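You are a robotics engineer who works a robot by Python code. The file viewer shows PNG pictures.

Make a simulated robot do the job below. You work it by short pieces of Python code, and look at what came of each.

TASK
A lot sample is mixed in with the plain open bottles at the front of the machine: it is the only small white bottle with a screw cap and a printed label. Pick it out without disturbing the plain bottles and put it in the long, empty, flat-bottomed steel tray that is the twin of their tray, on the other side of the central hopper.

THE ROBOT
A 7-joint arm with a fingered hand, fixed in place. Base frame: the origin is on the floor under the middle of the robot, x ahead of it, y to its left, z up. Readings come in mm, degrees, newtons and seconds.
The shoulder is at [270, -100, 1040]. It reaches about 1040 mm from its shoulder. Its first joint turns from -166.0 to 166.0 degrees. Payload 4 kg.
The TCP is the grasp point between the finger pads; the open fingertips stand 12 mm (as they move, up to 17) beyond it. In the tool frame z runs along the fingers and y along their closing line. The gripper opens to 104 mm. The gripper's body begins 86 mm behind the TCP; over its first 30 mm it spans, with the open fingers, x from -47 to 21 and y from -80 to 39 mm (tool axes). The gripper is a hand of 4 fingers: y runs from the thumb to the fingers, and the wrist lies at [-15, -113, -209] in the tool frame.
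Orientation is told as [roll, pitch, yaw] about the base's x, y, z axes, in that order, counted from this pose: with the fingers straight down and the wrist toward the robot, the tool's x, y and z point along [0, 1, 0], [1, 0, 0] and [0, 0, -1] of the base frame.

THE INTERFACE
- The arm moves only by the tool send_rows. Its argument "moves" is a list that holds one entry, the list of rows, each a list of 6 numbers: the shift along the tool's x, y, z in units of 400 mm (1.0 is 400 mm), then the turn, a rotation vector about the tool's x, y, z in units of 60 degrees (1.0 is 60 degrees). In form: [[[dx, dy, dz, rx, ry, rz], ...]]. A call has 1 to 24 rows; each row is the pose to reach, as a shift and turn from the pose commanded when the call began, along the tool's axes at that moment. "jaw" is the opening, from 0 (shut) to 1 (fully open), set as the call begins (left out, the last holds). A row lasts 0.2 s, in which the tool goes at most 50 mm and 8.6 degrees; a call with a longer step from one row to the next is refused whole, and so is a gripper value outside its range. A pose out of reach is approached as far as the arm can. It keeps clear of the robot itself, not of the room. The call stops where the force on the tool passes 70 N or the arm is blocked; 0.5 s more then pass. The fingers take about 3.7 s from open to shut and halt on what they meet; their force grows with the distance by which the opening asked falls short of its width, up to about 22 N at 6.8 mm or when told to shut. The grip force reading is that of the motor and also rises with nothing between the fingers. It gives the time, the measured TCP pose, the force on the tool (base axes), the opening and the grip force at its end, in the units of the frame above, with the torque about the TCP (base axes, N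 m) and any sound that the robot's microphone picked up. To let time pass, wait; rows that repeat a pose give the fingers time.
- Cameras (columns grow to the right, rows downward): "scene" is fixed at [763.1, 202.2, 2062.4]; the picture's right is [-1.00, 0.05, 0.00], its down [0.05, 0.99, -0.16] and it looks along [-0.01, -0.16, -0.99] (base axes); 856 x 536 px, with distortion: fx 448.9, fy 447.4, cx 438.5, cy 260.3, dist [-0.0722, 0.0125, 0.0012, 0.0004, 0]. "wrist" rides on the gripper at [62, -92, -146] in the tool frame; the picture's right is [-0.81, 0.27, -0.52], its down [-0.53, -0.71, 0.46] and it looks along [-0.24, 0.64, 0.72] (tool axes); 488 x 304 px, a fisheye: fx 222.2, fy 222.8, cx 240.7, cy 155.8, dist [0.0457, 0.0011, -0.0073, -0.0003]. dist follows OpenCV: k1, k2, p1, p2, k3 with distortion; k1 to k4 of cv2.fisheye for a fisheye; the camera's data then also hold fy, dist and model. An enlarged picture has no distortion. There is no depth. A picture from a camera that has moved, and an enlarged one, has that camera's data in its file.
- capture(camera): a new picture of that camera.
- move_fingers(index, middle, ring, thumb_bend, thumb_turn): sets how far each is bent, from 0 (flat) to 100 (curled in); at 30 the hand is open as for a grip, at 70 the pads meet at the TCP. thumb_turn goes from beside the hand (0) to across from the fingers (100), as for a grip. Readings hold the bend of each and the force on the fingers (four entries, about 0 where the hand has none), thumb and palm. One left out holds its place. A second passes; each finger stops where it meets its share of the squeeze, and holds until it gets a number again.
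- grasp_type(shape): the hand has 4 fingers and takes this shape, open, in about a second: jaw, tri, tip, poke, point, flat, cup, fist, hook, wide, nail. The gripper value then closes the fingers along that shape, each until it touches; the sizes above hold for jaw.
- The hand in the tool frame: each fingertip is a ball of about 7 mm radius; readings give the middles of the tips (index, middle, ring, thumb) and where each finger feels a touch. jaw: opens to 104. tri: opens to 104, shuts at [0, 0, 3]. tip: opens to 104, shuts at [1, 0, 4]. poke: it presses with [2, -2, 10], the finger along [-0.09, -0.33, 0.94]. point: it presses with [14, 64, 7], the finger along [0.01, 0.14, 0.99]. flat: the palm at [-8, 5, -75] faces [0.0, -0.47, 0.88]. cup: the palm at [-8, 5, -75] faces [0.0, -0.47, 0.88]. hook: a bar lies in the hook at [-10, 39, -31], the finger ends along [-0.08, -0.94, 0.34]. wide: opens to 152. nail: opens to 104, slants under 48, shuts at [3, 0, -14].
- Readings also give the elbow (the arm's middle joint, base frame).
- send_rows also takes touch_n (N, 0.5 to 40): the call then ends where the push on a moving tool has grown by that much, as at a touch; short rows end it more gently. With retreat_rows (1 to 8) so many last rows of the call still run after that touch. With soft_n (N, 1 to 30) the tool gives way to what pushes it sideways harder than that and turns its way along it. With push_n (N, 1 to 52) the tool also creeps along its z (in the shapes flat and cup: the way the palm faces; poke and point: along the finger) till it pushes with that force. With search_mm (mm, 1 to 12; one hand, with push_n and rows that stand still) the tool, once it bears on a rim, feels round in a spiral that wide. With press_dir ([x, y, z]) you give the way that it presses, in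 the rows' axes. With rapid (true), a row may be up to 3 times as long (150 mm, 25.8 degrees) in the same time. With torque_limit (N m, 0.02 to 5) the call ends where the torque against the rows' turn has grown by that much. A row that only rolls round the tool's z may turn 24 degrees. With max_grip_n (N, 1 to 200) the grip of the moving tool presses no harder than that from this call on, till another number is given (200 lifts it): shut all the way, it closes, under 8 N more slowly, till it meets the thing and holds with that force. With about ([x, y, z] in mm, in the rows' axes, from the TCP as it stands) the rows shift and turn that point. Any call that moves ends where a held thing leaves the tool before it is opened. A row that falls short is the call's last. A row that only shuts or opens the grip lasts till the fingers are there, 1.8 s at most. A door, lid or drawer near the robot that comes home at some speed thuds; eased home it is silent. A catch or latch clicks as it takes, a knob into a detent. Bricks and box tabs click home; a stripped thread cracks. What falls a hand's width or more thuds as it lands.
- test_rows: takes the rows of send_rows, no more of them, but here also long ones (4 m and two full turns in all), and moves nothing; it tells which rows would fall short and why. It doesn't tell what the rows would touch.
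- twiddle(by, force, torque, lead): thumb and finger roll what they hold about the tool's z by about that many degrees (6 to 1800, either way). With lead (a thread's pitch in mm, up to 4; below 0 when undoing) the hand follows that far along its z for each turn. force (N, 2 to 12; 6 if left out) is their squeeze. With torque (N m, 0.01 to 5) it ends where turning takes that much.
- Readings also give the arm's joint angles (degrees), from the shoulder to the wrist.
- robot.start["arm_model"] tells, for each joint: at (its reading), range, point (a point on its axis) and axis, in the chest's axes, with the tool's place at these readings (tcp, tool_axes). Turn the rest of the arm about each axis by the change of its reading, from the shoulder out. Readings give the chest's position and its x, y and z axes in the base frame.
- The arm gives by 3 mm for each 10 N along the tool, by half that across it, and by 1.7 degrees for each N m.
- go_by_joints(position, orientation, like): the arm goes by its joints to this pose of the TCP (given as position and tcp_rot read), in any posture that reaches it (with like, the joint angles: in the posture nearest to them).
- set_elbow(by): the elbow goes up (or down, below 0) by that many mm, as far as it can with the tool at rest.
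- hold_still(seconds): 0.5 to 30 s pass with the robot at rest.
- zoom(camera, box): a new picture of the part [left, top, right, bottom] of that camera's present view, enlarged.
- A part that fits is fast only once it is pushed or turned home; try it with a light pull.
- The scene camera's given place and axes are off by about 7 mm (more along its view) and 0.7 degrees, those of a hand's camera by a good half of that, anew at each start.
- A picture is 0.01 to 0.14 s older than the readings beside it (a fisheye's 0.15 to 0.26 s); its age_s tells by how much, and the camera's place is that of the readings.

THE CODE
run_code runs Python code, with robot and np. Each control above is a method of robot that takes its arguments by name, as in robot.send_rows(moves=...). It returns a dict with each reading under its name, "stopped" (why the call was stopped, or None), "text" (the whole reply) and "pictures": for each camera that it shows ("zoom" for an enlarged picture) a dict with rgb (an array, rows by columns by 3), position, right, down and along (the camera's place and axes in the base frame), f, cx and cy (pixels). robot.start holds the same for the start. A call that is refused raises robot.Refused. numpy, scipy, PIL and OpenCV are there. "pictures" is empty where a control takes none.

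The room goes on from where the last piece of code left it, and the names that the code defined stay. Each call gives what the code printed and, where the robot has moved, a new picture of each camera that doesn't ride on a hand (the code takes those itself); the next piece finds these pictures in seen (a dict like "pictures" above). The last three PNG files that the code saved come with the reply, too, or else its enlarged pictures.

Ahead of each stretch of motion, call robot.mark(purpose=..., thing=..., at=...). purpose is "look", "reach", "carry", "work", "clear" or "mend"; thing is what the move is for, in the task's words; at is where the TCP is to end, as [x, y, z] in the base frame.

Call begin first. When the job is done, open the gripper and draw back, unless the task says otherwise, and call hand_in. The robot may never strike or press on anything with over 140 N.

Request:
begin()

```text
The code runs in /workdir/runs/start0.
clock: 0.0
position: [463.3, -334.8, 1236.0]
tcp_rot: [0.0, 0.1, 0.0]
wrist_force: [-1.0, -0.4, -0.3]
ft_torque: [-0.01, -0.01, 0.02]
grip_width: 103.8
gripper_force: 0.1
shape: jaw
bend: [30.0, 30.0, 30.0, 30.0, 97.0]
finger forces: [0.0, 0.1, 0.0, 0.0, 0.0, 0.0]
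fingertips: [[6.3, 57.6, 3.2], [-11.5, 59.1, 3.6], [-27.8, 59.2, 0.5], [0.5, -59.1, 1.4]]
joint angles: [1.3, -35.2, -39.1, 117.8, 1.9, 61.3, -41.1]
elbow: [49.1, -119.6, 1403.7]
chest position: [270.9, -0.9, 1039.6]
chest axes: [[1.0, -0.0002, -0.0011], [0.0002, 1.0, 0.0012], [0.0011, -0.0012, 1.0]]
at 0 s; pictures: scene
```

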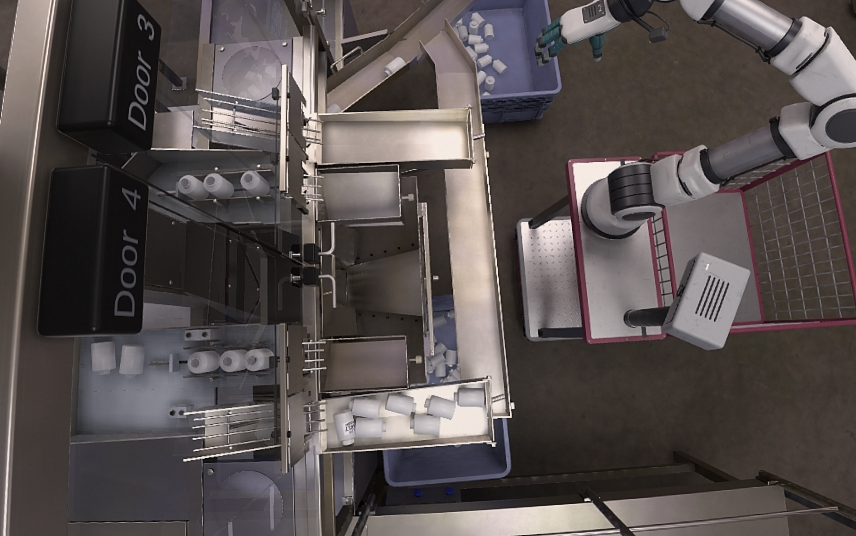

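```python
from PIL import Image
print(robot.start.keys())
print(robot.start['arm_model'])
s=robot.start['pictures']['scene']
print({k:v for k,v in s.items() if k!='rgb'})
z1=robot.zoom(camera='scene',box=[310,360,510,470])
z2=robot.zoom(camera='scene',box=[300,85,500,195])
z3=robot.zoom(camera='scene',box=[320,390,410,450])
for i,z in enumerate([z1,z2,z3]):
    p=z['pictures']['zoom']; print({k:v for k,v in p.items() if k!='rgb'},p['rgb'].shape)
    Image.fromarray(p['rgb']).save(f'z{i}.png')
```

```text
dict_keys(['stopped', 'text', 'clock', 'position', 'tcp_rot', 'wrist_force', 'ft_torque', 'grip_width', 'gripper_force', 'shape', 'bend', 'finger forces', 'fingertips', 'joint angles', 'elbow', 'chest position', 'chest axes', 'pictures', 'arm_model'])
{'at': [1.25, -35.21, -39.13, 117.77, 1.95, 61.33, -41.06], 'range': [[-164.0, 164.0], [-84.0, 118.0], [-147.0, 147.0], [2.0, 147.0], [-164.0, 164.0], [-115.0, 115.0], [-172.0, 172.0]], 'point': [[-1.0, -98.9, -142.9], [-1.1, -98.8, 1.1], [-74.6, -97.0, 104.9], [-221.1, -118.8, 365.2], [-131.7, -199.7, 404.5], [77.1, -347.1, 408.8], [119.3, -347.2, 352.9]], 'axis': [[0.0011, -0.0012, -1.0], [0.0219, 0.9998, -0.0012], [-0.5773, 0.0136, 0.8164], [0.5321, 0.7646, 0.3636], [0.817, -0.5765, 0.0166], [0.5243, 0.7544, 0.395], [0.6027, -0.0011, -0.798]], 'slides': [False, False, False, False, False, False, False], 'tcp': [190.9, -332.4, 199.7], 'tool_axes': [[0.0002, 1.0, -0.0012], [1.0, -0.0002, 0.0011], [0.0011, -0.0012, -1.0]]}
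{'position': array([ 763.1,  202.2, 2062.4]), 'right': array([-0.9986,  0.052 ,  0.    ]), 'down': array([ 0.0513,  0.9857, -0.1607]), 'along': array([-0.0084, -0.1605, -0.987 ]), 'f': 448.9, 'cx': 438.5, 'cy': 260.3, 'fy': 447.4, 'dist': array([-0.0722,  0.0125,  0.0012,  0.0004,  0.    ]), 'model': 'radial', 'age_s': 0.085}
{'position': array([ 763.1,  202.2, 2062.4]), 'right': array([-0.9986,  0.052 ,  0.    ]), 'down': array([ 0.0513,  0.9857, -0.1607]), 'along': array([-0.0084, -0.1605, -0.987 ]), 'f': 1885.1, 'cx': 550.9, 'cy': -393.1, 'age_s': 0.085} (537, 856, 3)
{'position': array([ 763.1,  202.2, 2062.4]), 'right': array([-0.9986,  0.052 ,  0.    ]), 'down': array([ 0.0513,  0.9857, -0.1607]), 'along': array([-0.0084, -0.1605, -0.987 ]), 'f': 1888.5, 'cx': 593.9, 'cy': 783.8, 'age_s': 0.085} (537, 856, 3)
{'position': array([ 763.1,  202.2, 2062.4]), 'right': array([-0.9986,  0.052 ,  0.    ]), 'down': array([ 0.0513,  0.9857, -0.1607]), 'along': array([-0.0084, -0.1605, -0.987 ]), 'f': 3846.1, 'cx': 1067.2, 'cy': -1121.1, 'age_s': 0.085} (537, 856, 3)
at 0 s; pictures: z0.png, z1.png, z2.png
```

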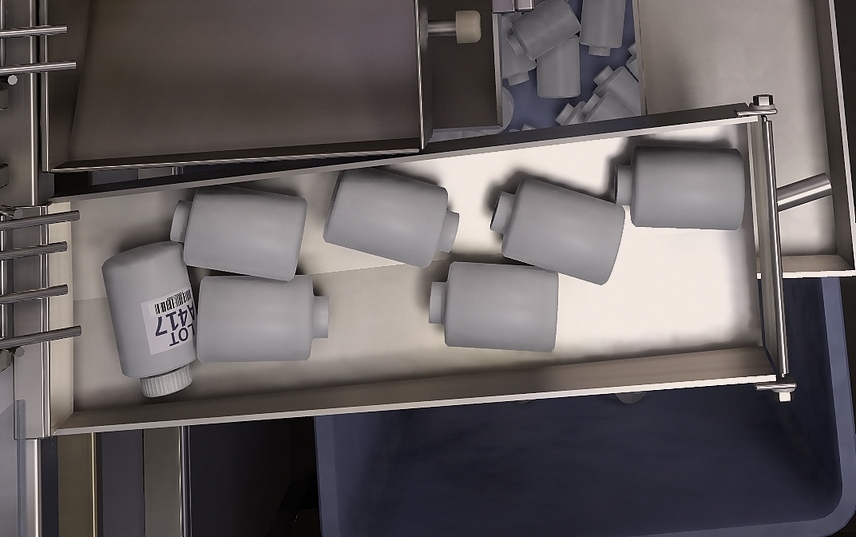

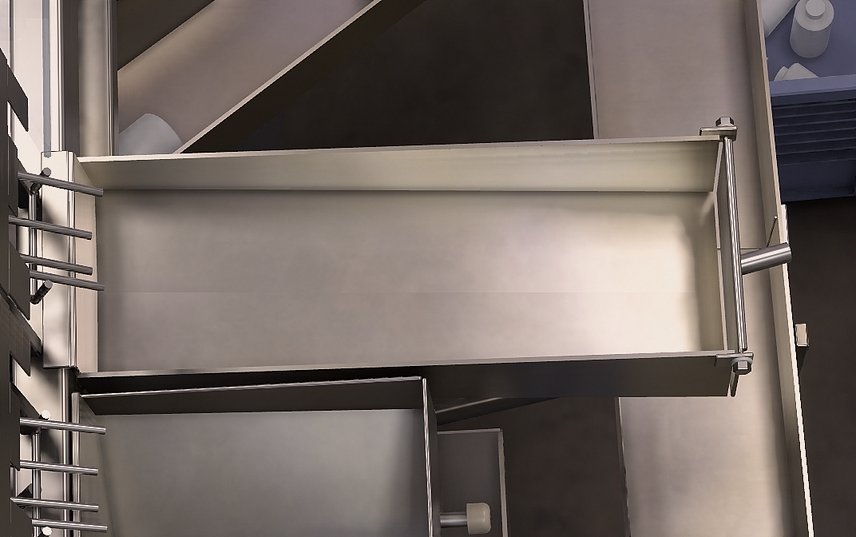

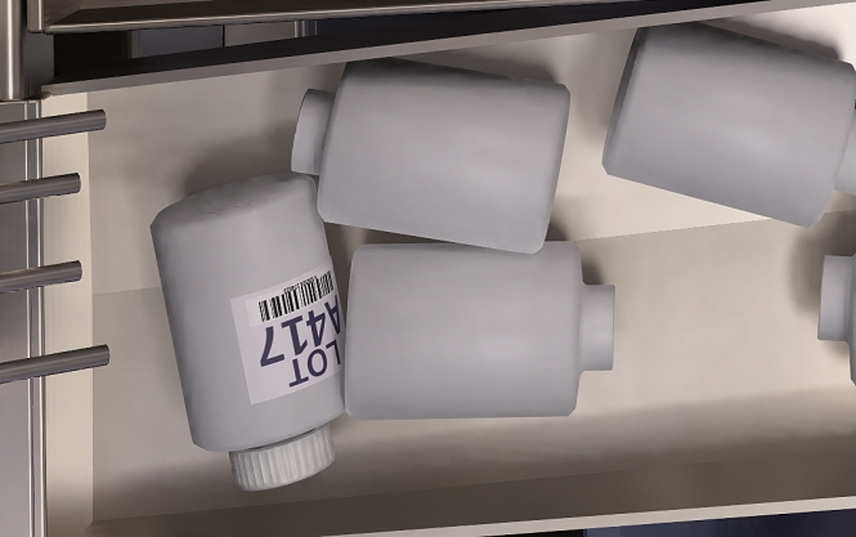

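```python
w0=robot.capture(camera='wrist')
p=w0['pictures']['wrist']; print({k:v for k,v in p.items() if k!='rgb'})
Image.fromarray(p['rgb']).resize((1464,912),Image.LANCZOS).save('w0.png')
za=robot.zoom(camera='scene',box=[160,260,560,510])
Image.fromarray(za['pictures']['zoom']['rgb']).resize((1284,805),Image.LANCZOS).save('za.png')
zb=robot.zoom(camera='scene',box=[160,30,560,280])
Image.fromarray(zb['pictures']['zoom']['rgb']).resize((1284,805),Image.LANCZOS).save('zb.png')
```

```text
{'position': array([ 370.6, -272.3, 1382.5]), 'right': array([ 0.2761, -0.8105,  0.5166]), 'down': array([-0.7141, -0.5326, -0.4541]), 'along': array([ 0.6432, -0.2435, -0.7259]), 'f': 222.2, 'cx': 240.7, 'cy': 155.8, 'fy': 222.8, 'dist': array([ 0.0457,  0.0011, -0.0073, -0.0003]), 'model': 'fisheye', 'age_s': 0.188}
at 0 s; pictures: w0.png, za.png, zb.png
```

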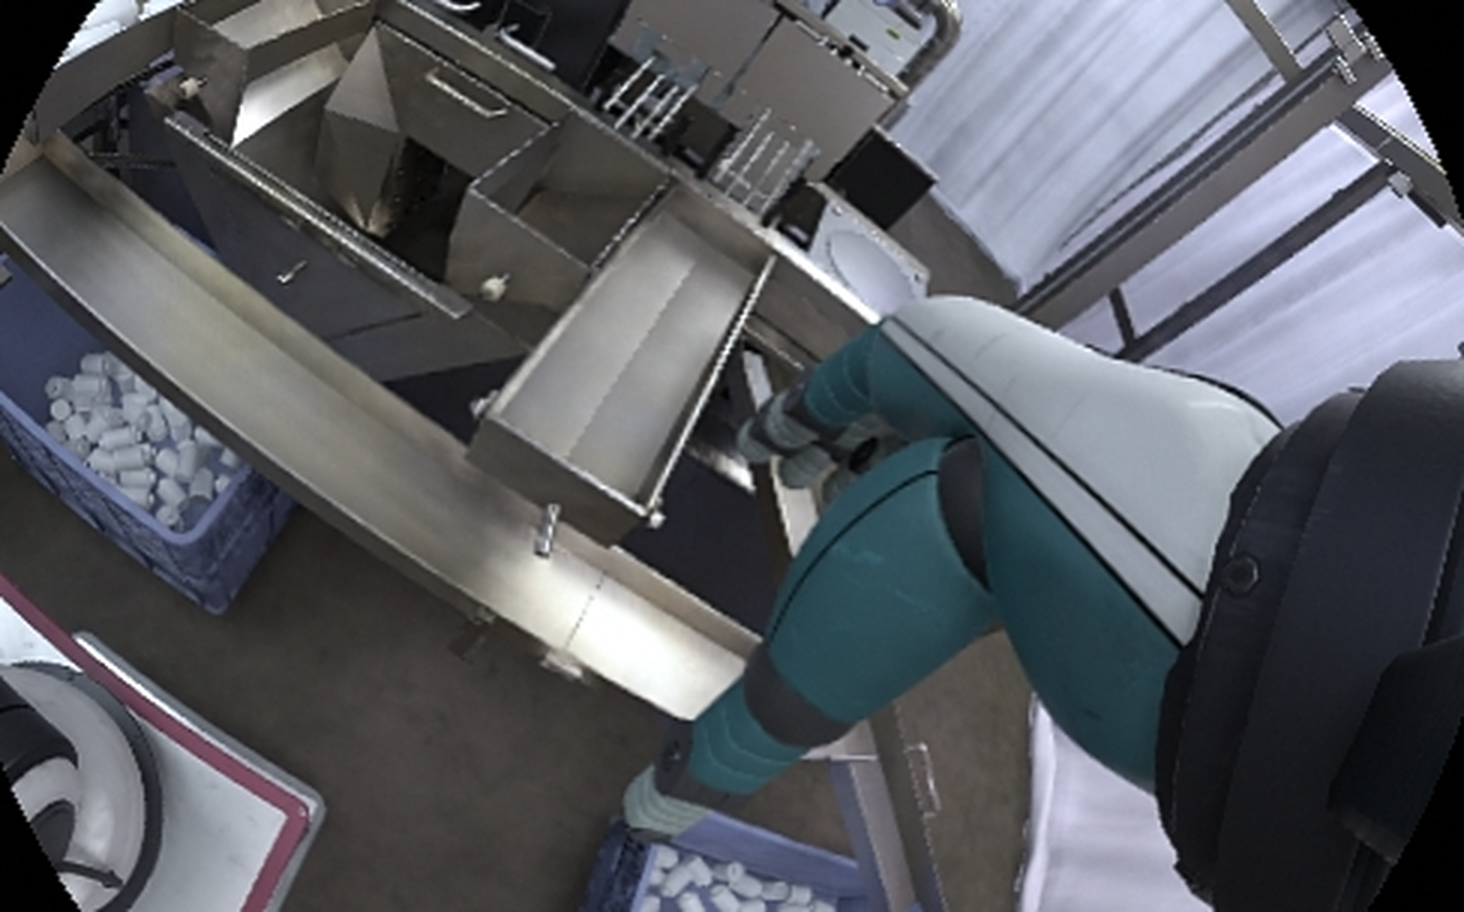

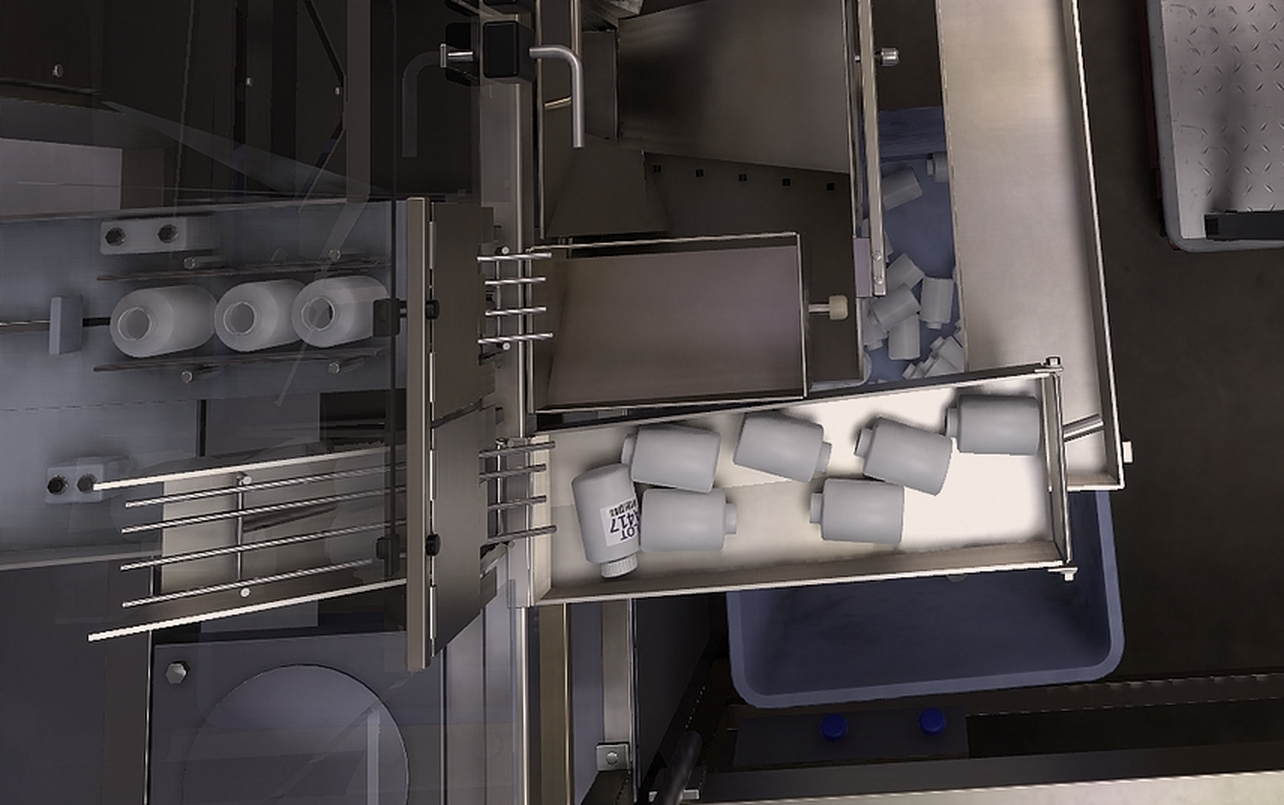

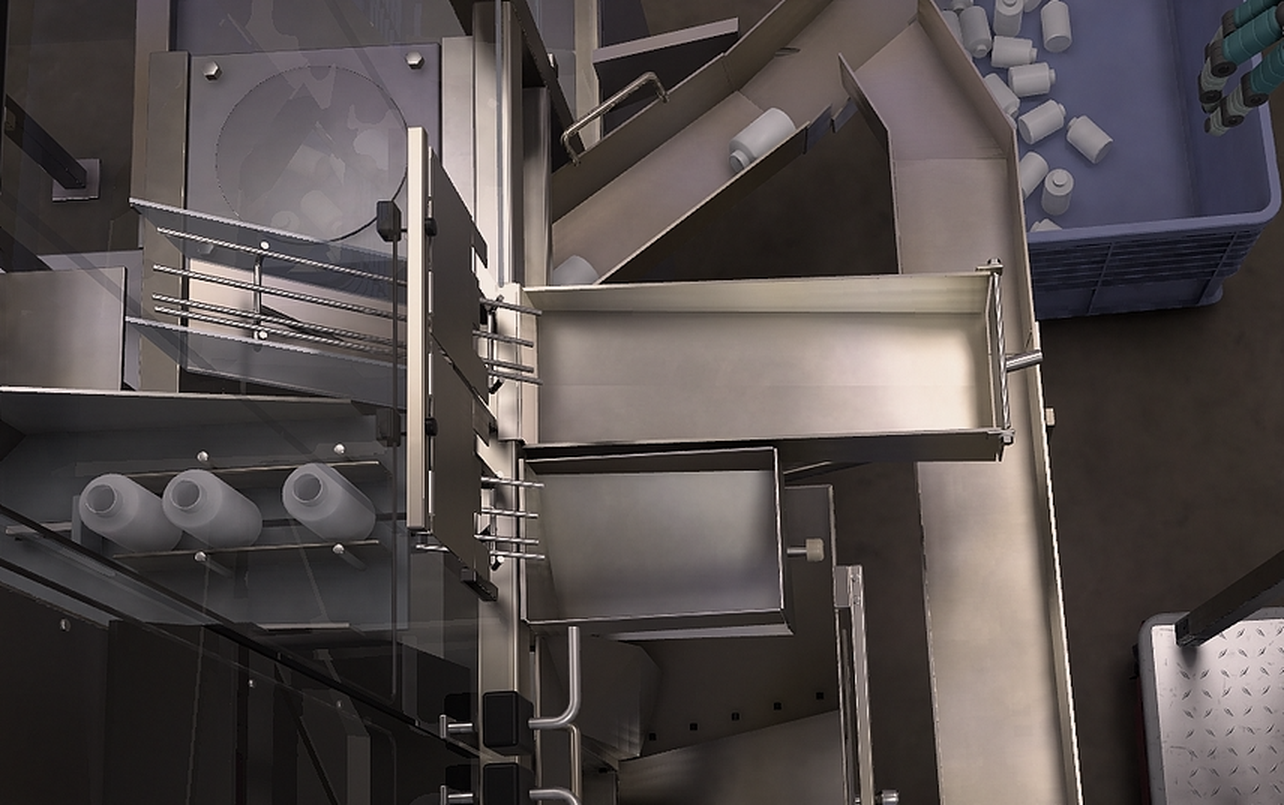

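```python
import cv2
from scipy.spatial.transform import Rotation as Rot
def ray(p,u,v):
    f=p['f']; fy=p.get('fy',f)
    K=np.array([[f,0,p['cx']],[0,fy,p['cy']],[0,0,1.]])
    pt=np.array([[[u,v]]],float)
    if p.get('model')=='fisheye':
        x,y=cv2.fisheye.undistortPoints(pt,K,np.array(p['dist'],float))[0,0]
    elif p.get('model')=='radial':
        x,y=cv2.undistortPoints(pt,K,np.array(p['dist'],float))[0,0]
    else:
        x,y=(u-p['cx'])/f,(v-p['cy'])/fy
    d=x*np.array(p['right'])+y*np.array(p['down'])+np.array(p['along'])
    return np.array(p['position'],float),d/np.linalg.norm(d)
def tri(*rs):
    A=np.zeros((3,3));b=np.zeros(3)
    for o,d in rs:
        M=np.eye(3)-np.outer(d,d);A+=M;b+=M@o
    X=np.linalg.solve(A,b)
    return X.round(1),[round(float(np.linalg.norm(np.cross(X-o,d))),1) for o,d in rs]
def atz(r,z):
    o,d=r; return (o+d*(z-o[2])/d[2]).round(1)
def proj(p,X):
    X=np.atleast_2d(np.array(X,float))-p['position']
    c=np.stack([X@p['right'],X@p['down'],X@p['along']],1)
    f=p['f']; fy=p.get('fy',f)
    K=np.array([[f,0,p['cx']],[0,fy,p['cy']],[0,0,1.]])
    if p.get('model')=='fisheye':
        return cv2.fisheye.projectPoints(c[None],np.zeros(3),np.zeros(3),K,np.array(p['dist'],float))[0][0]
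    if p.get('model')=='radial':
        return cv2.projectPoints(c,np.zeros(3),np.zeros(3),K,np.array(p['dist'],float))[0][:,0]
    return np.stack([c[:,0]/c[:,2]*f+p['cx'],c[:,1]/c[:,2]*fy+p['cy']],1)
def zoom(cam,box,name=None):
    p=robot.zoom(camera=cam,box=box)['pictures']['zoom']
    if name: Image.fromarray(p['rgb']).save(name)
    return p
S1=z1['pictures']['zoom'];S2=z2['pictures']['zoom'];S3=z3['pictures']['zoom']
W1=zoom('wrist',[120,40,300,190],'w1.png')
W2=zoom('wrist',[150,0,310,100],'w2.png')
W3=zoom('wrist',[0,0,160,100],'w3.png')
for p in (W1,W2,W3): print({k:v for k,v in p.items() if k!='rgb'},p['rgb'].shape)
```

```text
{'position': array([ 370.6, -272.3, 1382.5]), 'right': array([ 0.2761, -0.8105,  0.5166]), 'down': array([-0.7141, -0.5326, -0.4541]), 'along': array([ 0.6432, -0.2435, -0.7259]), 'f': 514.4, 'cx': 335.4, 'cy': 360.8, 'age_s': 0.188} (488, 488, 3)
{'position': array([ 370.6, -272.3, 1382.5]), 'right': array([ 0.2761, -0.8105,  0.5166]), 'down': array([-0.7141, -0.5326, -0.4541]), 'along': array([ 0.6432, -0.2435, -0.7259]), 'f': 551.5, 'cx': 279.6, 'cy': 553.8, 'age_s': 0.188} (488, 488, 3)
{'position': array([ 370.6, -272.3, 1382.5]), 'right': array([ 0.2761, -0.8105,  0.5166]), 'down': array([-0.7141, -0.5326, -0.4541]), 'along': array([ 0.6432, -0.2435, -0.7259]), 'f': 259.7, 'cx': 556.7, 'cy': 556.7, 'age_s': 0.188} (488, 488, 3)
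at 0 s; pictures: w1.png, w2.png, w3.png
```

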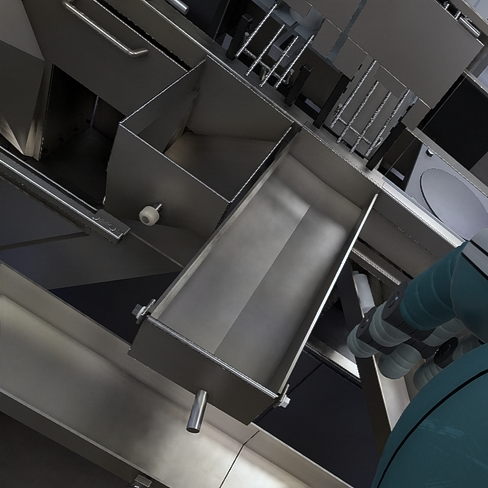

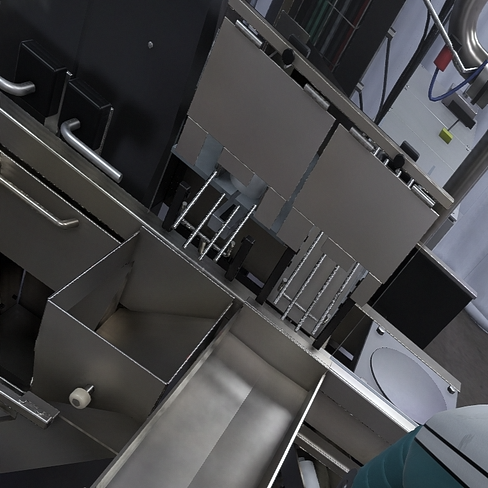

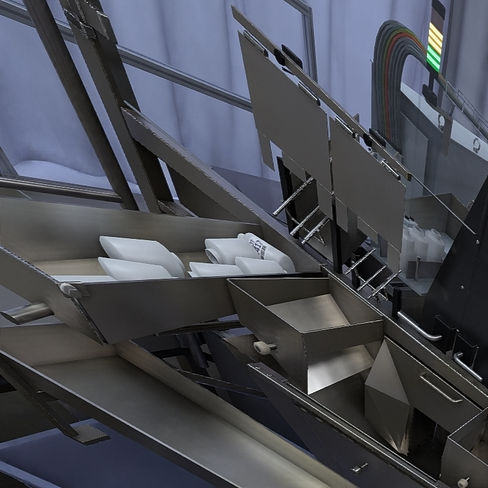

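```python
def up(p,name,k=2,box=None):
    im=Image.fromarray(p['rgb'])
    if box: im=im.crop(box)
    im.resize((im.width*k,im.height*k),Image.LANCZOS).save(name)
W0=w0['pictures']['wrist']
for uv in [(250,245),(200,220),(320,280),(70,290)]:
    o,d=ray(W3,*uv); print(proj(W0,o+d*500))
W4=zoom('wrist',[15,0,65,35])
print({k:v for k,v in W4.items() if k!='rgb'})
up(W4,'w4.png');up(W3,'w3.png');up(W1,'w1.png')
```

```text
[[ 72.82005249 -15.2327621 ]]
[[ 58.05557609 -17.02317081]]
[[ 98.25387891 -11.12527039]]
[[10.12302942 29.15232865]]
{'position': array([ 370.6, -272.3, 1382.5]), 'right': array([ 0.2761, -0.8105,  0.5166]), 'down': array([-0.7141, -0.5326, -0.4541]), 'along': array([ 0.6432, -0.2435, -0.7259]), 'f': 350.5, 'cx': 751.5, 'cy': 751.5, 'age_s': 0.188}
at 0 s; pictures: w4.png, w3.png, w1.png
```

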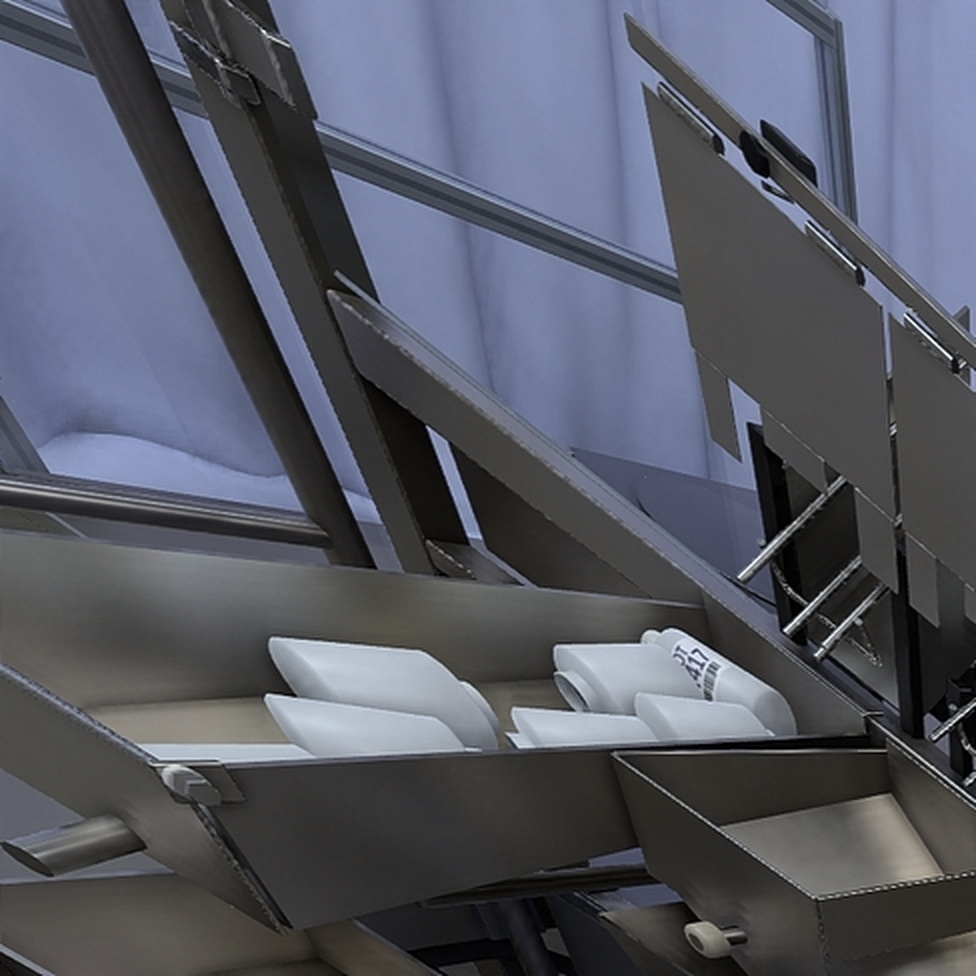

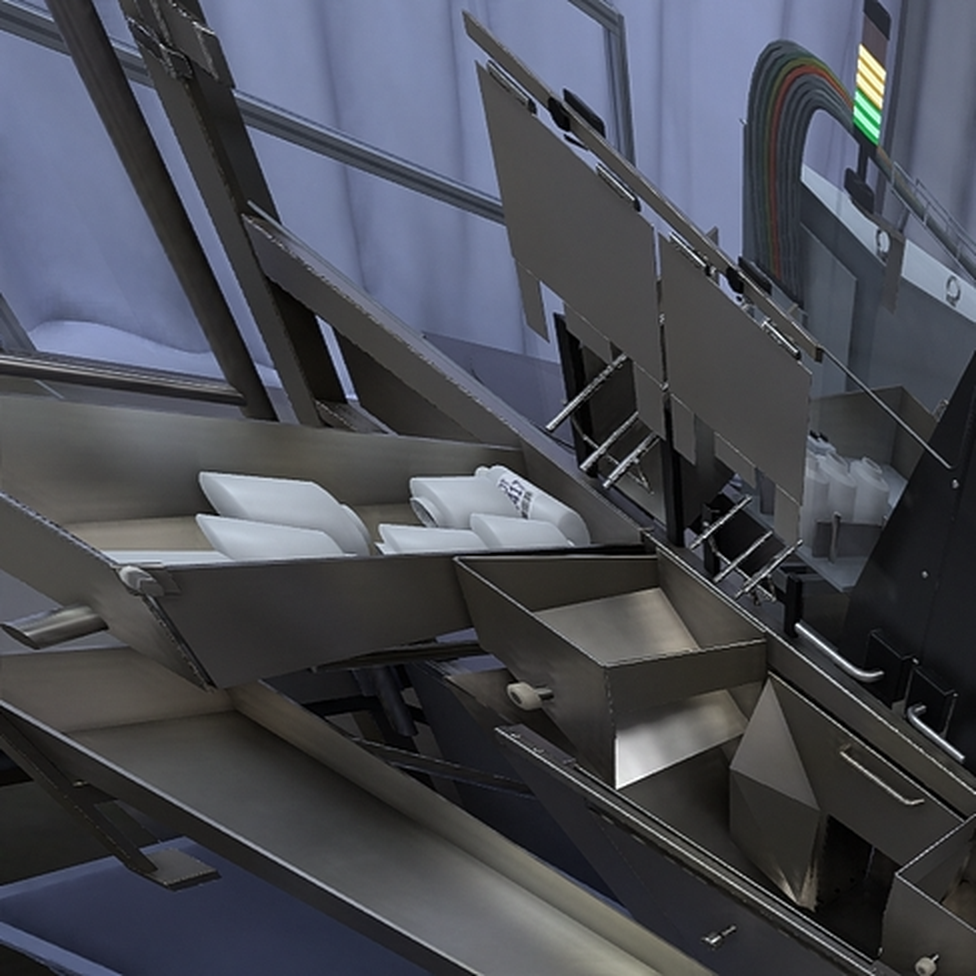

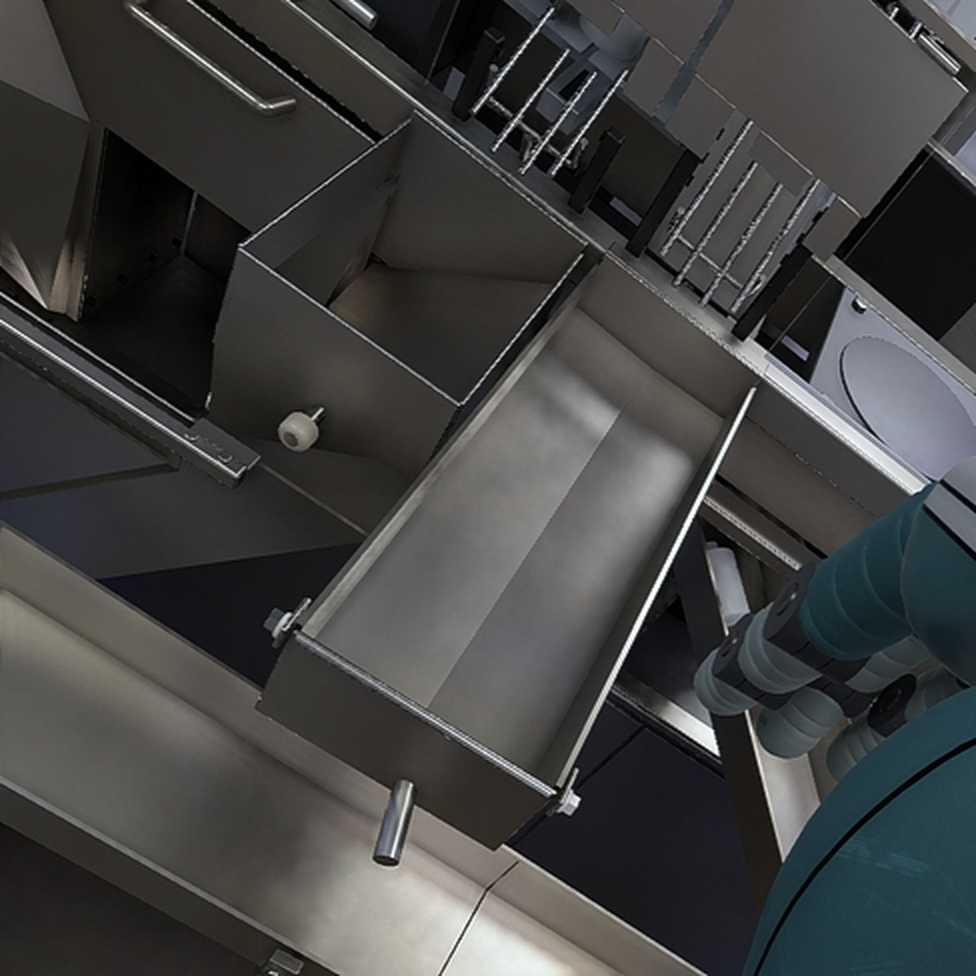

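```python
def r2(p,U,V,k=2): return ray(p,(U+.5)/k-.5,(V+.5)/k-.5)
E={'bolt-':((725,124),(570,802)),'bolt+':((742,366),(277,620)),'handle':((788,253),(387,857)),'far-':((78,158),(753,388)),'far+':((78,374),(602,260)),'nearbot+':((732,396),(260,708)),'knob':((480,517),(298,430)),'bin':((423,378),(458,405)),'rod1':((102,192),(735,310)),'rod2':((91,236),(704,303)),'rod3':((92,270),(677,283)),'rod4':((103,287),(664,252)),'seam far':((98,293),(634,393))}
for k,(a,b) in E.items(): print('E',k,tri(ray(S2,*a),r2(W1,*b)))
F={'bolt-':((763,101),(195,788)),'handle':((828,185),(25,860)),'far-':((50,203),(865,735)),'far+':((52,434),(703,606)),'lab7':((160,325),(703,652)),'rod1':((80,331),(742,578)),'rod2':((66,290),(789,631)),'rod3':((66,246),(820,655)),'rod3b':((79,215),(820,655)),'knob':((468,26),(706,938)),'bin':((422,150),(613,752))}
for k,(a,b) in F.items(): print('F',k,tri(ray(S1,*a),r2(W4,*b)))
ZA=za['pictures']['zoom']
print('flap top +y', tri(r2(ZA,422,668,1.5),r2(W4,627,15)))
print('flap top -y', tri(r2(ZA,422,199,1.5),r2(W3,820,352)))
S4=zoom('scene',[322,402,382,452],'s4.png')
up(W4,'w4.png',k=6,box=(250,270,450,400))
```

```text
E bolt- (array([ 650.9, -377.4,  979.4]), [3.4, 3.4])
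E bolt+ (array([ 650.1, -220.1,  982. ]), [3.2, 3.2])
E handle (array([ 609.3, -319.7,  918.2]), [3.2, 3.2])
E far- (array([1049.6, -376.9,  977.5]), [3.0, 3.0])
E far+ (array([1049.7, -237.1,  983.2]), [1.1, 1.1])
E nearbot+ (array([ 650.3, -229.6,  908.4]), [2.9, 2.9])
E knob (array([ 814.6, -154.8,  917.8]), [2.8, 2.8])
E bin (array([ 842.4, -223.3,  979.2]), [3.3, 3.3])
E rod1 (array([1022.3, -328.6, 1030.5]), [1.1, 1.1])
E rod2 (array([1033.2, -309.8, 1014.4]), [0.9, 0.9])
E rod3 (array([1032.6, -287.9, 1014.4]), [1.4, 1.4])
E rod4 (array([1022. , -269.4, 1031.6]), [1.1, 1.1])
E seam far (array([1052.6, -313.2,  912.9]), [7.5, 7.5])
F bolt- (array([649. , 311.8, 986.3]), [2.2, 2.2])
F handle (array([607.6, 367.6, 923.4]), [2.4, 2.4])
F far- (array([1046.6,  346.4,  981.2]), [1.5, 1.5])
F far+ (array([1045.7,  466.6,  984.1]), [1.6, 1.6])
F lab7 (array([986.2, 411.6, 989.1]), [0.4, 0.4])
F rod1 (array([1018.4,  402.9, 1036.1]), [0.1, 0.1])
F rod2 (array([1029.7,  384.7, 1020.1]), [0.4, 0.4])
F rod3 (array([1029.4,  362.2, 1020.5]), [0.5, 0.5])
F rod3b (array([1018.4,  347.7, 1027.9]), [2.4, 2.4])
F knob (array([813.7, 266.6, 920.6]), [2.3, 2.3])
F bin (array([840. , 327.8, 986.1]), [1.2, 1.2])
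flap top +y (array([1046.7,  436.2, 1230.6]), [0.0, 0.0])
flap top -y (array([1050.1,  170.5, 1226.1]), [1.4, 1.4])
at 0 s; pictures: s4.png, w4.png
```

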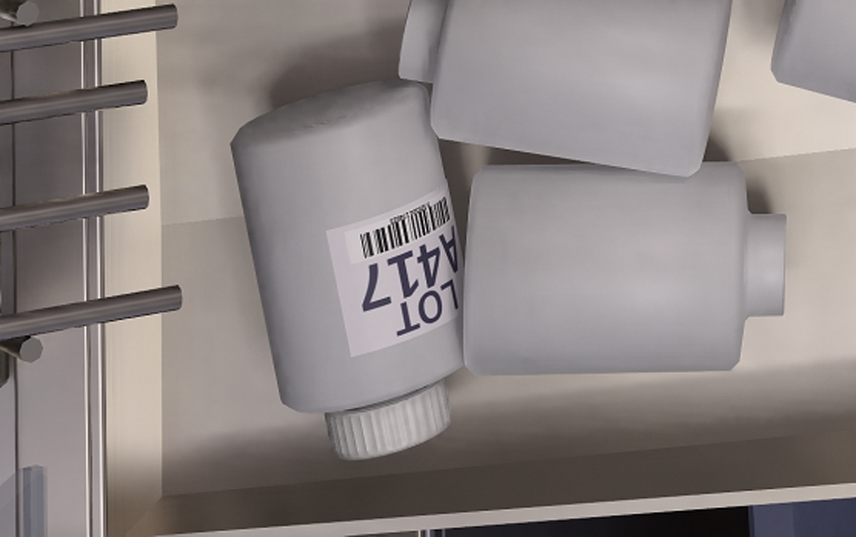

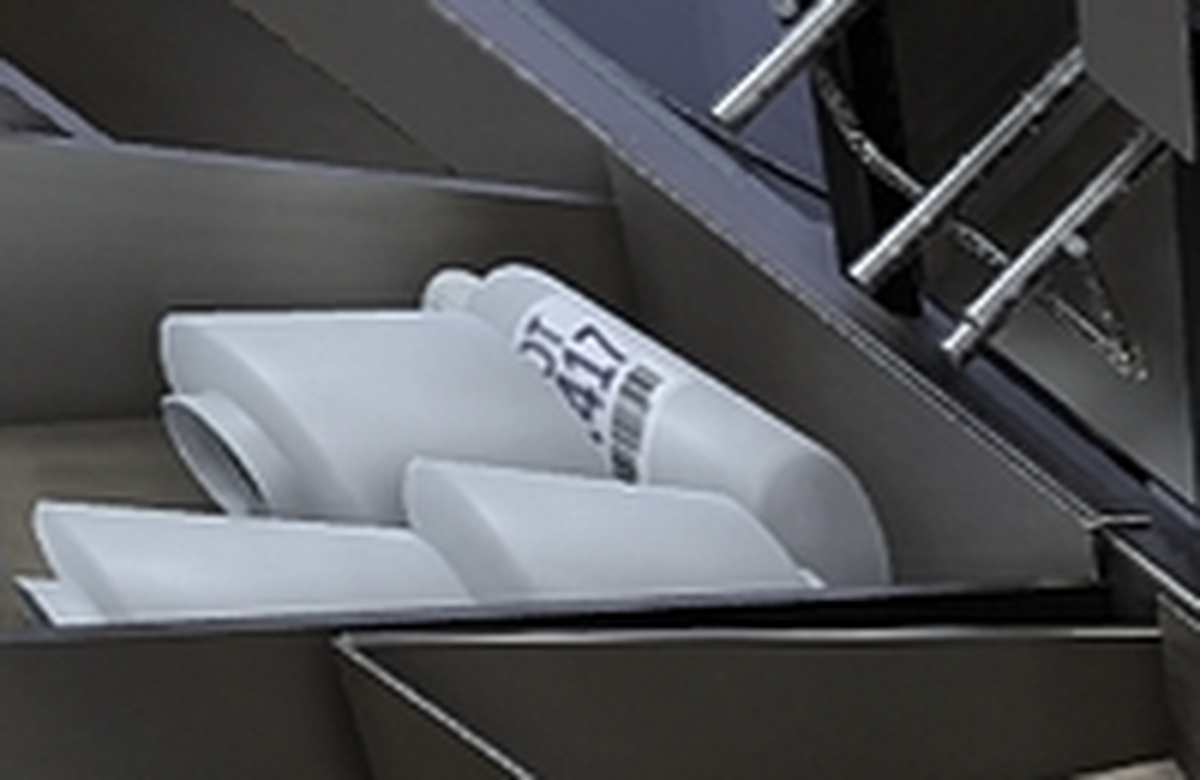

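```python
print({k:v for k,v in S4.items() if k!='rgb'})
def r6(U,V): return ray(W4,250+(U+.5)/6-.5,270+(V+.5)/6-.5)
print('7 corner',tri(ray(S4,362,307),r6(592,327)))
print('7 foot',tri(ray(S4,372,267),r6(624,353)))
print('barcode',tri(ray(S4,363,259),r6(640,367)))
print('T',tri(ray(S4,399,335),r6(537,320)))
for z in (945,955):
  print('z',z)
  for n,uv in {'bot+x':(232,145),'bot-x':(428,88),'sh+x':(283,405),'sh-x':(465,365),'cap+x':(332,452),'cap-x':(452,422),'cap0+x':(325,414),'cap0-x':(445,382),'A bot -y':(470,172),'A bot +y':(465,368),'A sh':(745,170),'B sh':(432,130),'B neck':(400,75)}.items():
    print(n,atz(ray(S4,*uv),z))
for z in (912,925):
  print('floor corner',atz(ray(S4,162,497),z),atz(ray(S4,855,428),z))
print('rim',atz(ray(S4,130,533),984),atz(ray(S4,855,483),984), atz(ray(S4,105,300),984))
print('rim -y',atz(ray(S1,50,203),984),atz(ray(S1,750,112),984),'rim +y',atz(ray(S1,52,431),984),atz(ray(S1,775,377),984))
print('floor',[atz(ray(S1,*uv),915) for uv in [(74,412),(762,346),(745,125)]])
print('E floor',[atz(ray(S2,*uv),912) for uv in [(97,190),(713,192),(724,350),(98,370)]])
```

```text
{'position': array([ 763.1,  202.2, 2062.4]), 'right': array([-0.9986,  0.052 ,  0.    ]), 'down': array([ 0.0513,  0.9857, -0.1607]), 'along': array([-0.0084, -0.1605, -0.987 ]), 'f': 4600.8, 'cx': 1327.5, 'cy': -1467.7, 'age_s': 0.085}
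7 corner (array([988.6, 417.1, 987.3]), [1.3, 1.3])
7 foot (array([986.4, 408.2, 988.1]), [0.9, 0.9])
barcode (array([988.6, 406.9, 986.3]), [1.0, 1.0])
T (array([981.3, 423.9, 984. ]), [1.0, 1.0])
z 945
bot+x [1028.   387.1  945. ]
bot-x [982.2 376.7 945. ]
sh+x [1017.1  445.2  945. ]
sh-x [974.9 438.6 945. ]
cap+x [1005.9  456.1  945. ]
cap-x [978.2 451.  945. ]
cap0+x [1007.4  447.7  945. ]
cap0-x [979.6 442.1 945. ]
A bot -y [972.8 396.  945. ]
A bot +y [974.9 439.3 945. ]
A sh [908.9 398.9 945. ]
B sh [981.5 386.2 945. ]
B neck [988.7 373.5 945. ]
z 955
bot+x [1025.6  385.4  955. ]
bot-x [980.2 375.2 955. ]
sh+x [1014.8  443.1  955. ]
sh-x [973.  436.5 955. ]
cap+x [1003.8  453.9  955. ]
cap-x [976.3 448.8 955. ]
cap0+x [1005.2  445.5  955. ]
cap0-x [977.7 440.  955. ]
A bot -y [971.  394.3 955. ]
A bot +y [973.  437.2 955. ]
A sh [907.6 397.1 955. ]
B sh [979.5 384.5 955. ]
B neck [986.6 371.9 955. ]
floor corner [1053.5  471.7  912. ] [889.  464.7 912. ]
floor corner [1050.2  468.6  925. ] [887.6 461.7 925. ]
rim [1042.5  462.   984. ] [881.6 459.8 984. ] [1047.6  412.4  984. ]
rim -y [1046.9  344.9  984. ] [658.3 316.4 984. ] rim +y [1047.  464.  984.] [654.3 456.6 984. ]
floor [array([1052.4,  471. ,  915. ]), array([653.7, 455.5, 915. ]), array([655., 331., 915.])]
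E floor [array([1055.7, -392.5,  912. ]), array([ 655.7, -370.3,  912. ]), array([ 655.4, -262. ,  912. ]), array([1056.3, -269.3,  912. ])]
at 0 s; pictures: none, as the robot has not moved
```

```python
from scipy.spatial.transform import Slerp
R0=np.array([[0,1,0],[1,0,0],[0,0,-1.]]).T
def RM(rpy): return Rot.from_euler('xyz',rpy,degrees=True).as_matrix()@R0
def RPY(R): return Rot.from_matrix(R@R0.T).as_euler('xyz',degrees=True)
cmd={'p':np.array(robot.start['position'],float),'R':RM(robot.start['tcp_rot'])}
def mkrows(poses):
    return [[*(cmd['R'].T@(np.array(p,float)-cmd['p'])/400).tolist(),*(Rot.from_matrix(cmd['R'].T@R).as_rotvec(degrees=True)/60).tolist()] for p,R in poses]
def show(r):
    for k in ['stopped','clock','position','tcp_rot','wrist_force','ft_torque','grip_width','gripper_force','bend','finger forces','fingertips','joint angles','elbow']: print(k,r.get(k))
def send(poses,**kw):
    r=robot.send_rows(moves=[mkrows(poses)],**kw)
    if r['stopped']:
        cmd['p']=np.array(r['position'],float);cmd['R']=RM(r['tcp_rot'])
    else:
        cmd['p']=np.array(poses[-1][0],float);cmd['R']=poses[-1][1]
    print(r['text']); return r
def line(p,R,n,ease=True):
    sl=Slerp([0,1],Rot.from_matrix([cmd['R'],R]));out=[]
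    for i in range(1,n+1):
        t=i/n
        if ease: t=0.5*t+0.5*(3*t*t-2*t**3)
        out.append((cmd['p']+(np.array(p,float)-cmd['p'])*t,sl(t).as_matrix()))
    return out
Rg=RM([0,-15,10])
print(robot.test_rows(moves=[mkrows([([940,438,1075],Rg),([989,447,965],Rg),([940,438,1100],Rg),([850,60,1130],RM([0,-8,-35])),([850,-315,1080],RM([0,0,-85])),([850,-315,950],RM([0,0,-85]))])])['text'])
print(robot.test_rows(moves=[mkrows([([940,438,1075],Rg),([989,447,965],Rg),([940,438,1100],Rg),([850,60,1130],RM([0,-8,45])),([780,-315,1080],RM([0,0,85])),([780,-315,950],RM([0,0,85]))])])['text'])
H0=zoom('scene',[520,0,680,100],'h0.png')
H1=zoom('scene',[480,230,856,536],'h1.png')
```

```text
every row is in reach
fingertips at the last pose, as now bent (base frame): [[860.0, -371.0, 950.0], [844.0, -374.0, 949.0], [827.0, -375.0, 953.0], [844.0, -255.0, 951.0]]
every row is in reach
fingertips at the last pose, as now bent (base frame): [[779.0, -256.0, 950.0], [796.0, -256.0, 949.0], [812.0, -258.0, 953.0], [774.0, -373.0, 951.0]]
at 0 s; pictures: scene, h0.png, h1.png
```

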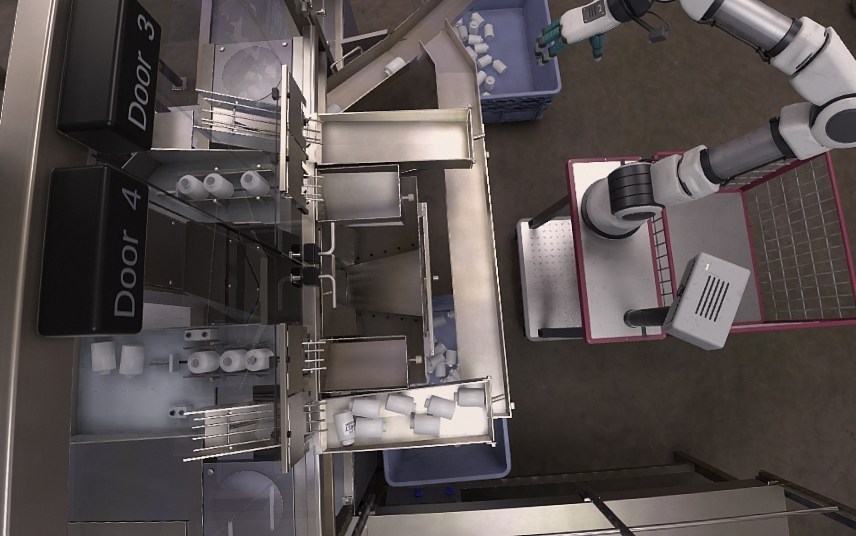

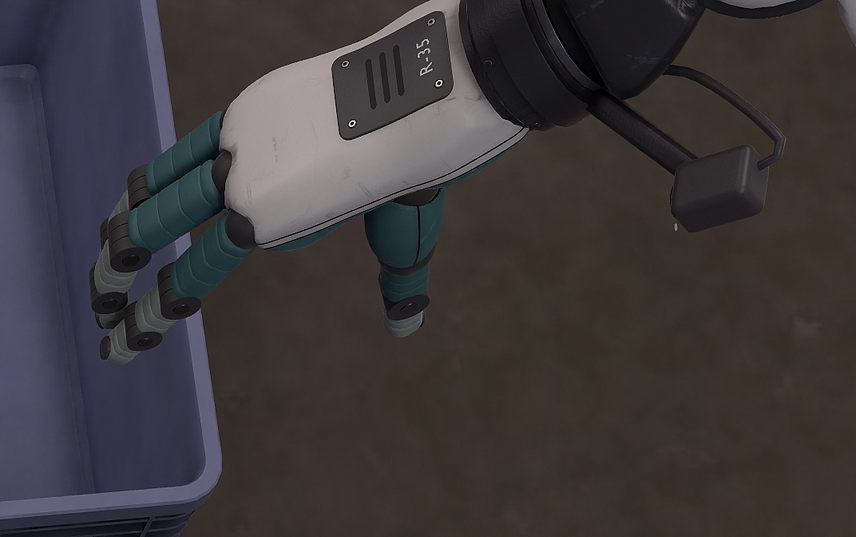

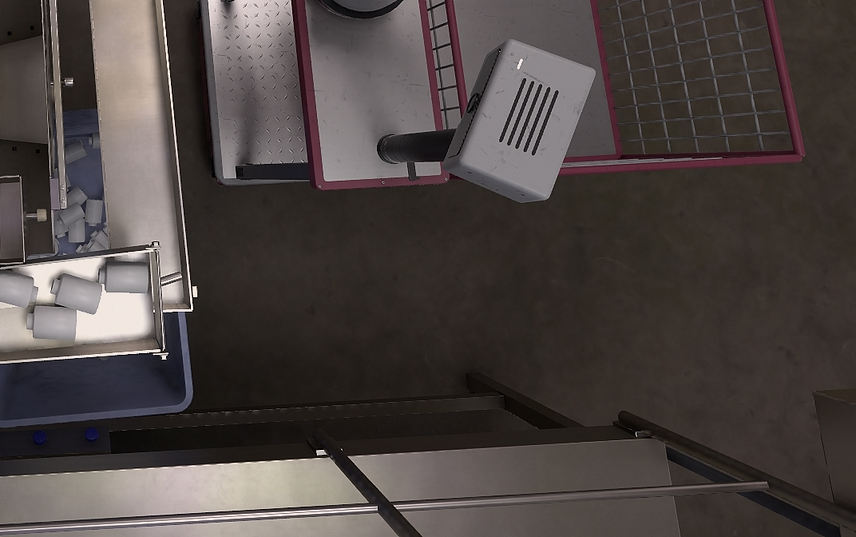

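```python
def rayplane(r,ra,rb):
    n=np.cross(ra[1],rb[1]);o,d=r
    return (o+d*((ra[0]-o)@n)/(d@n)).round(0)
for uv in [(690,737),(655,800)]:
    print(rayplane(r2(ZA,*uv,1.5),r2(W4,345,555),r2(W4,95,0)))
print('door handle',tri(r2(ZA,579,146,1.5),r2(W3,800,627)))
H2=zoom('scene',[290,430,460,536],'h2.png')
W5=zoom('wrist',[0,0,60,120]);up(W5,'w5.png')
```

```text
[1108.  927. -104.]
[1158. 1003.  -84.]
door handle (array([ 994.3,  132.9, 1049.4]), [0.5, 0.5])
at 0 s; pictures: h2.png, w5.png
```

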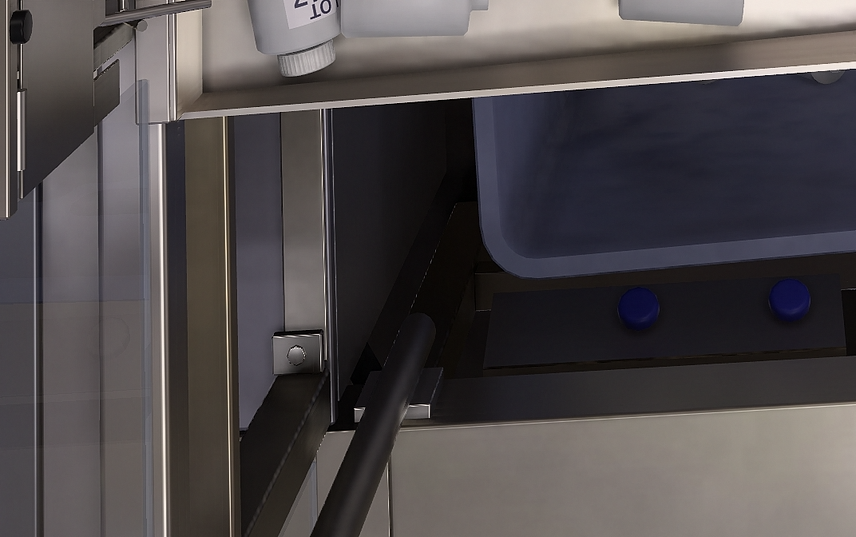

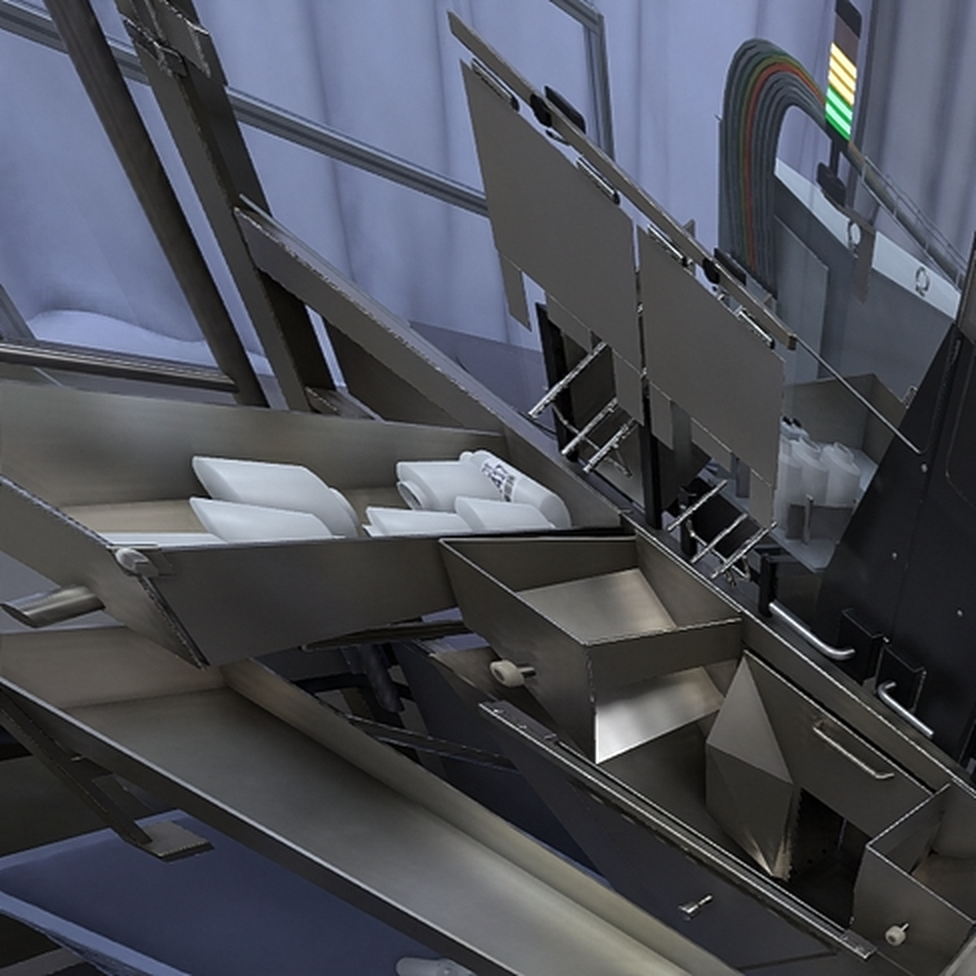

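```python
robot.mark(purpose='reach',thing='lot sample bottle',at=[945,440,1060])
r=robot.grasp_type(shape='tip');print(r['text'])
H0=zoom('scene',[520,0,640,75],'h0.png')
Wh=zoom('wrist',[190,80,420,300]);up(Wh,'wh.png')
```

```text
clock: 0.9
position: [463.3, -334.6, 1235.8]
tcp_rot: [0.0, 0.1, 0.0]
wrist_force: [0.3, -0.6, 0.1]
ft_torque: [0.04, -0.02, 0.01]
grip_width: 103.2
gripper_force: 0.0
shape: tip
bend: [31.0, 90.0, 92.0, 30.0, 97.0]
finger forces: [0.0, 0.0, 0.1, 0.0, 0.1, 0.0]
fingertips: [[-0.5, 58.1, 2.9], [-8.8, -3.2, -41.6], [-25.2, -7.6, -50.4], [0.5, -59.1, 1.4]]
joint angles: [1.3, -35.2, -39.1, 117.8, 2.0, 61.4, -41.0]
elbow: [51.8, -120.2, 1405.3]
chest position: [270.9, -0.8, 1039.6]
chest axes: [[1.0, 0.0, -0.0011], [0.0, 1.0, 0.0012], [0.0011, -0.0012, 1.0]]
at 1 s; pictures: scene, h0.png, wh.png
```

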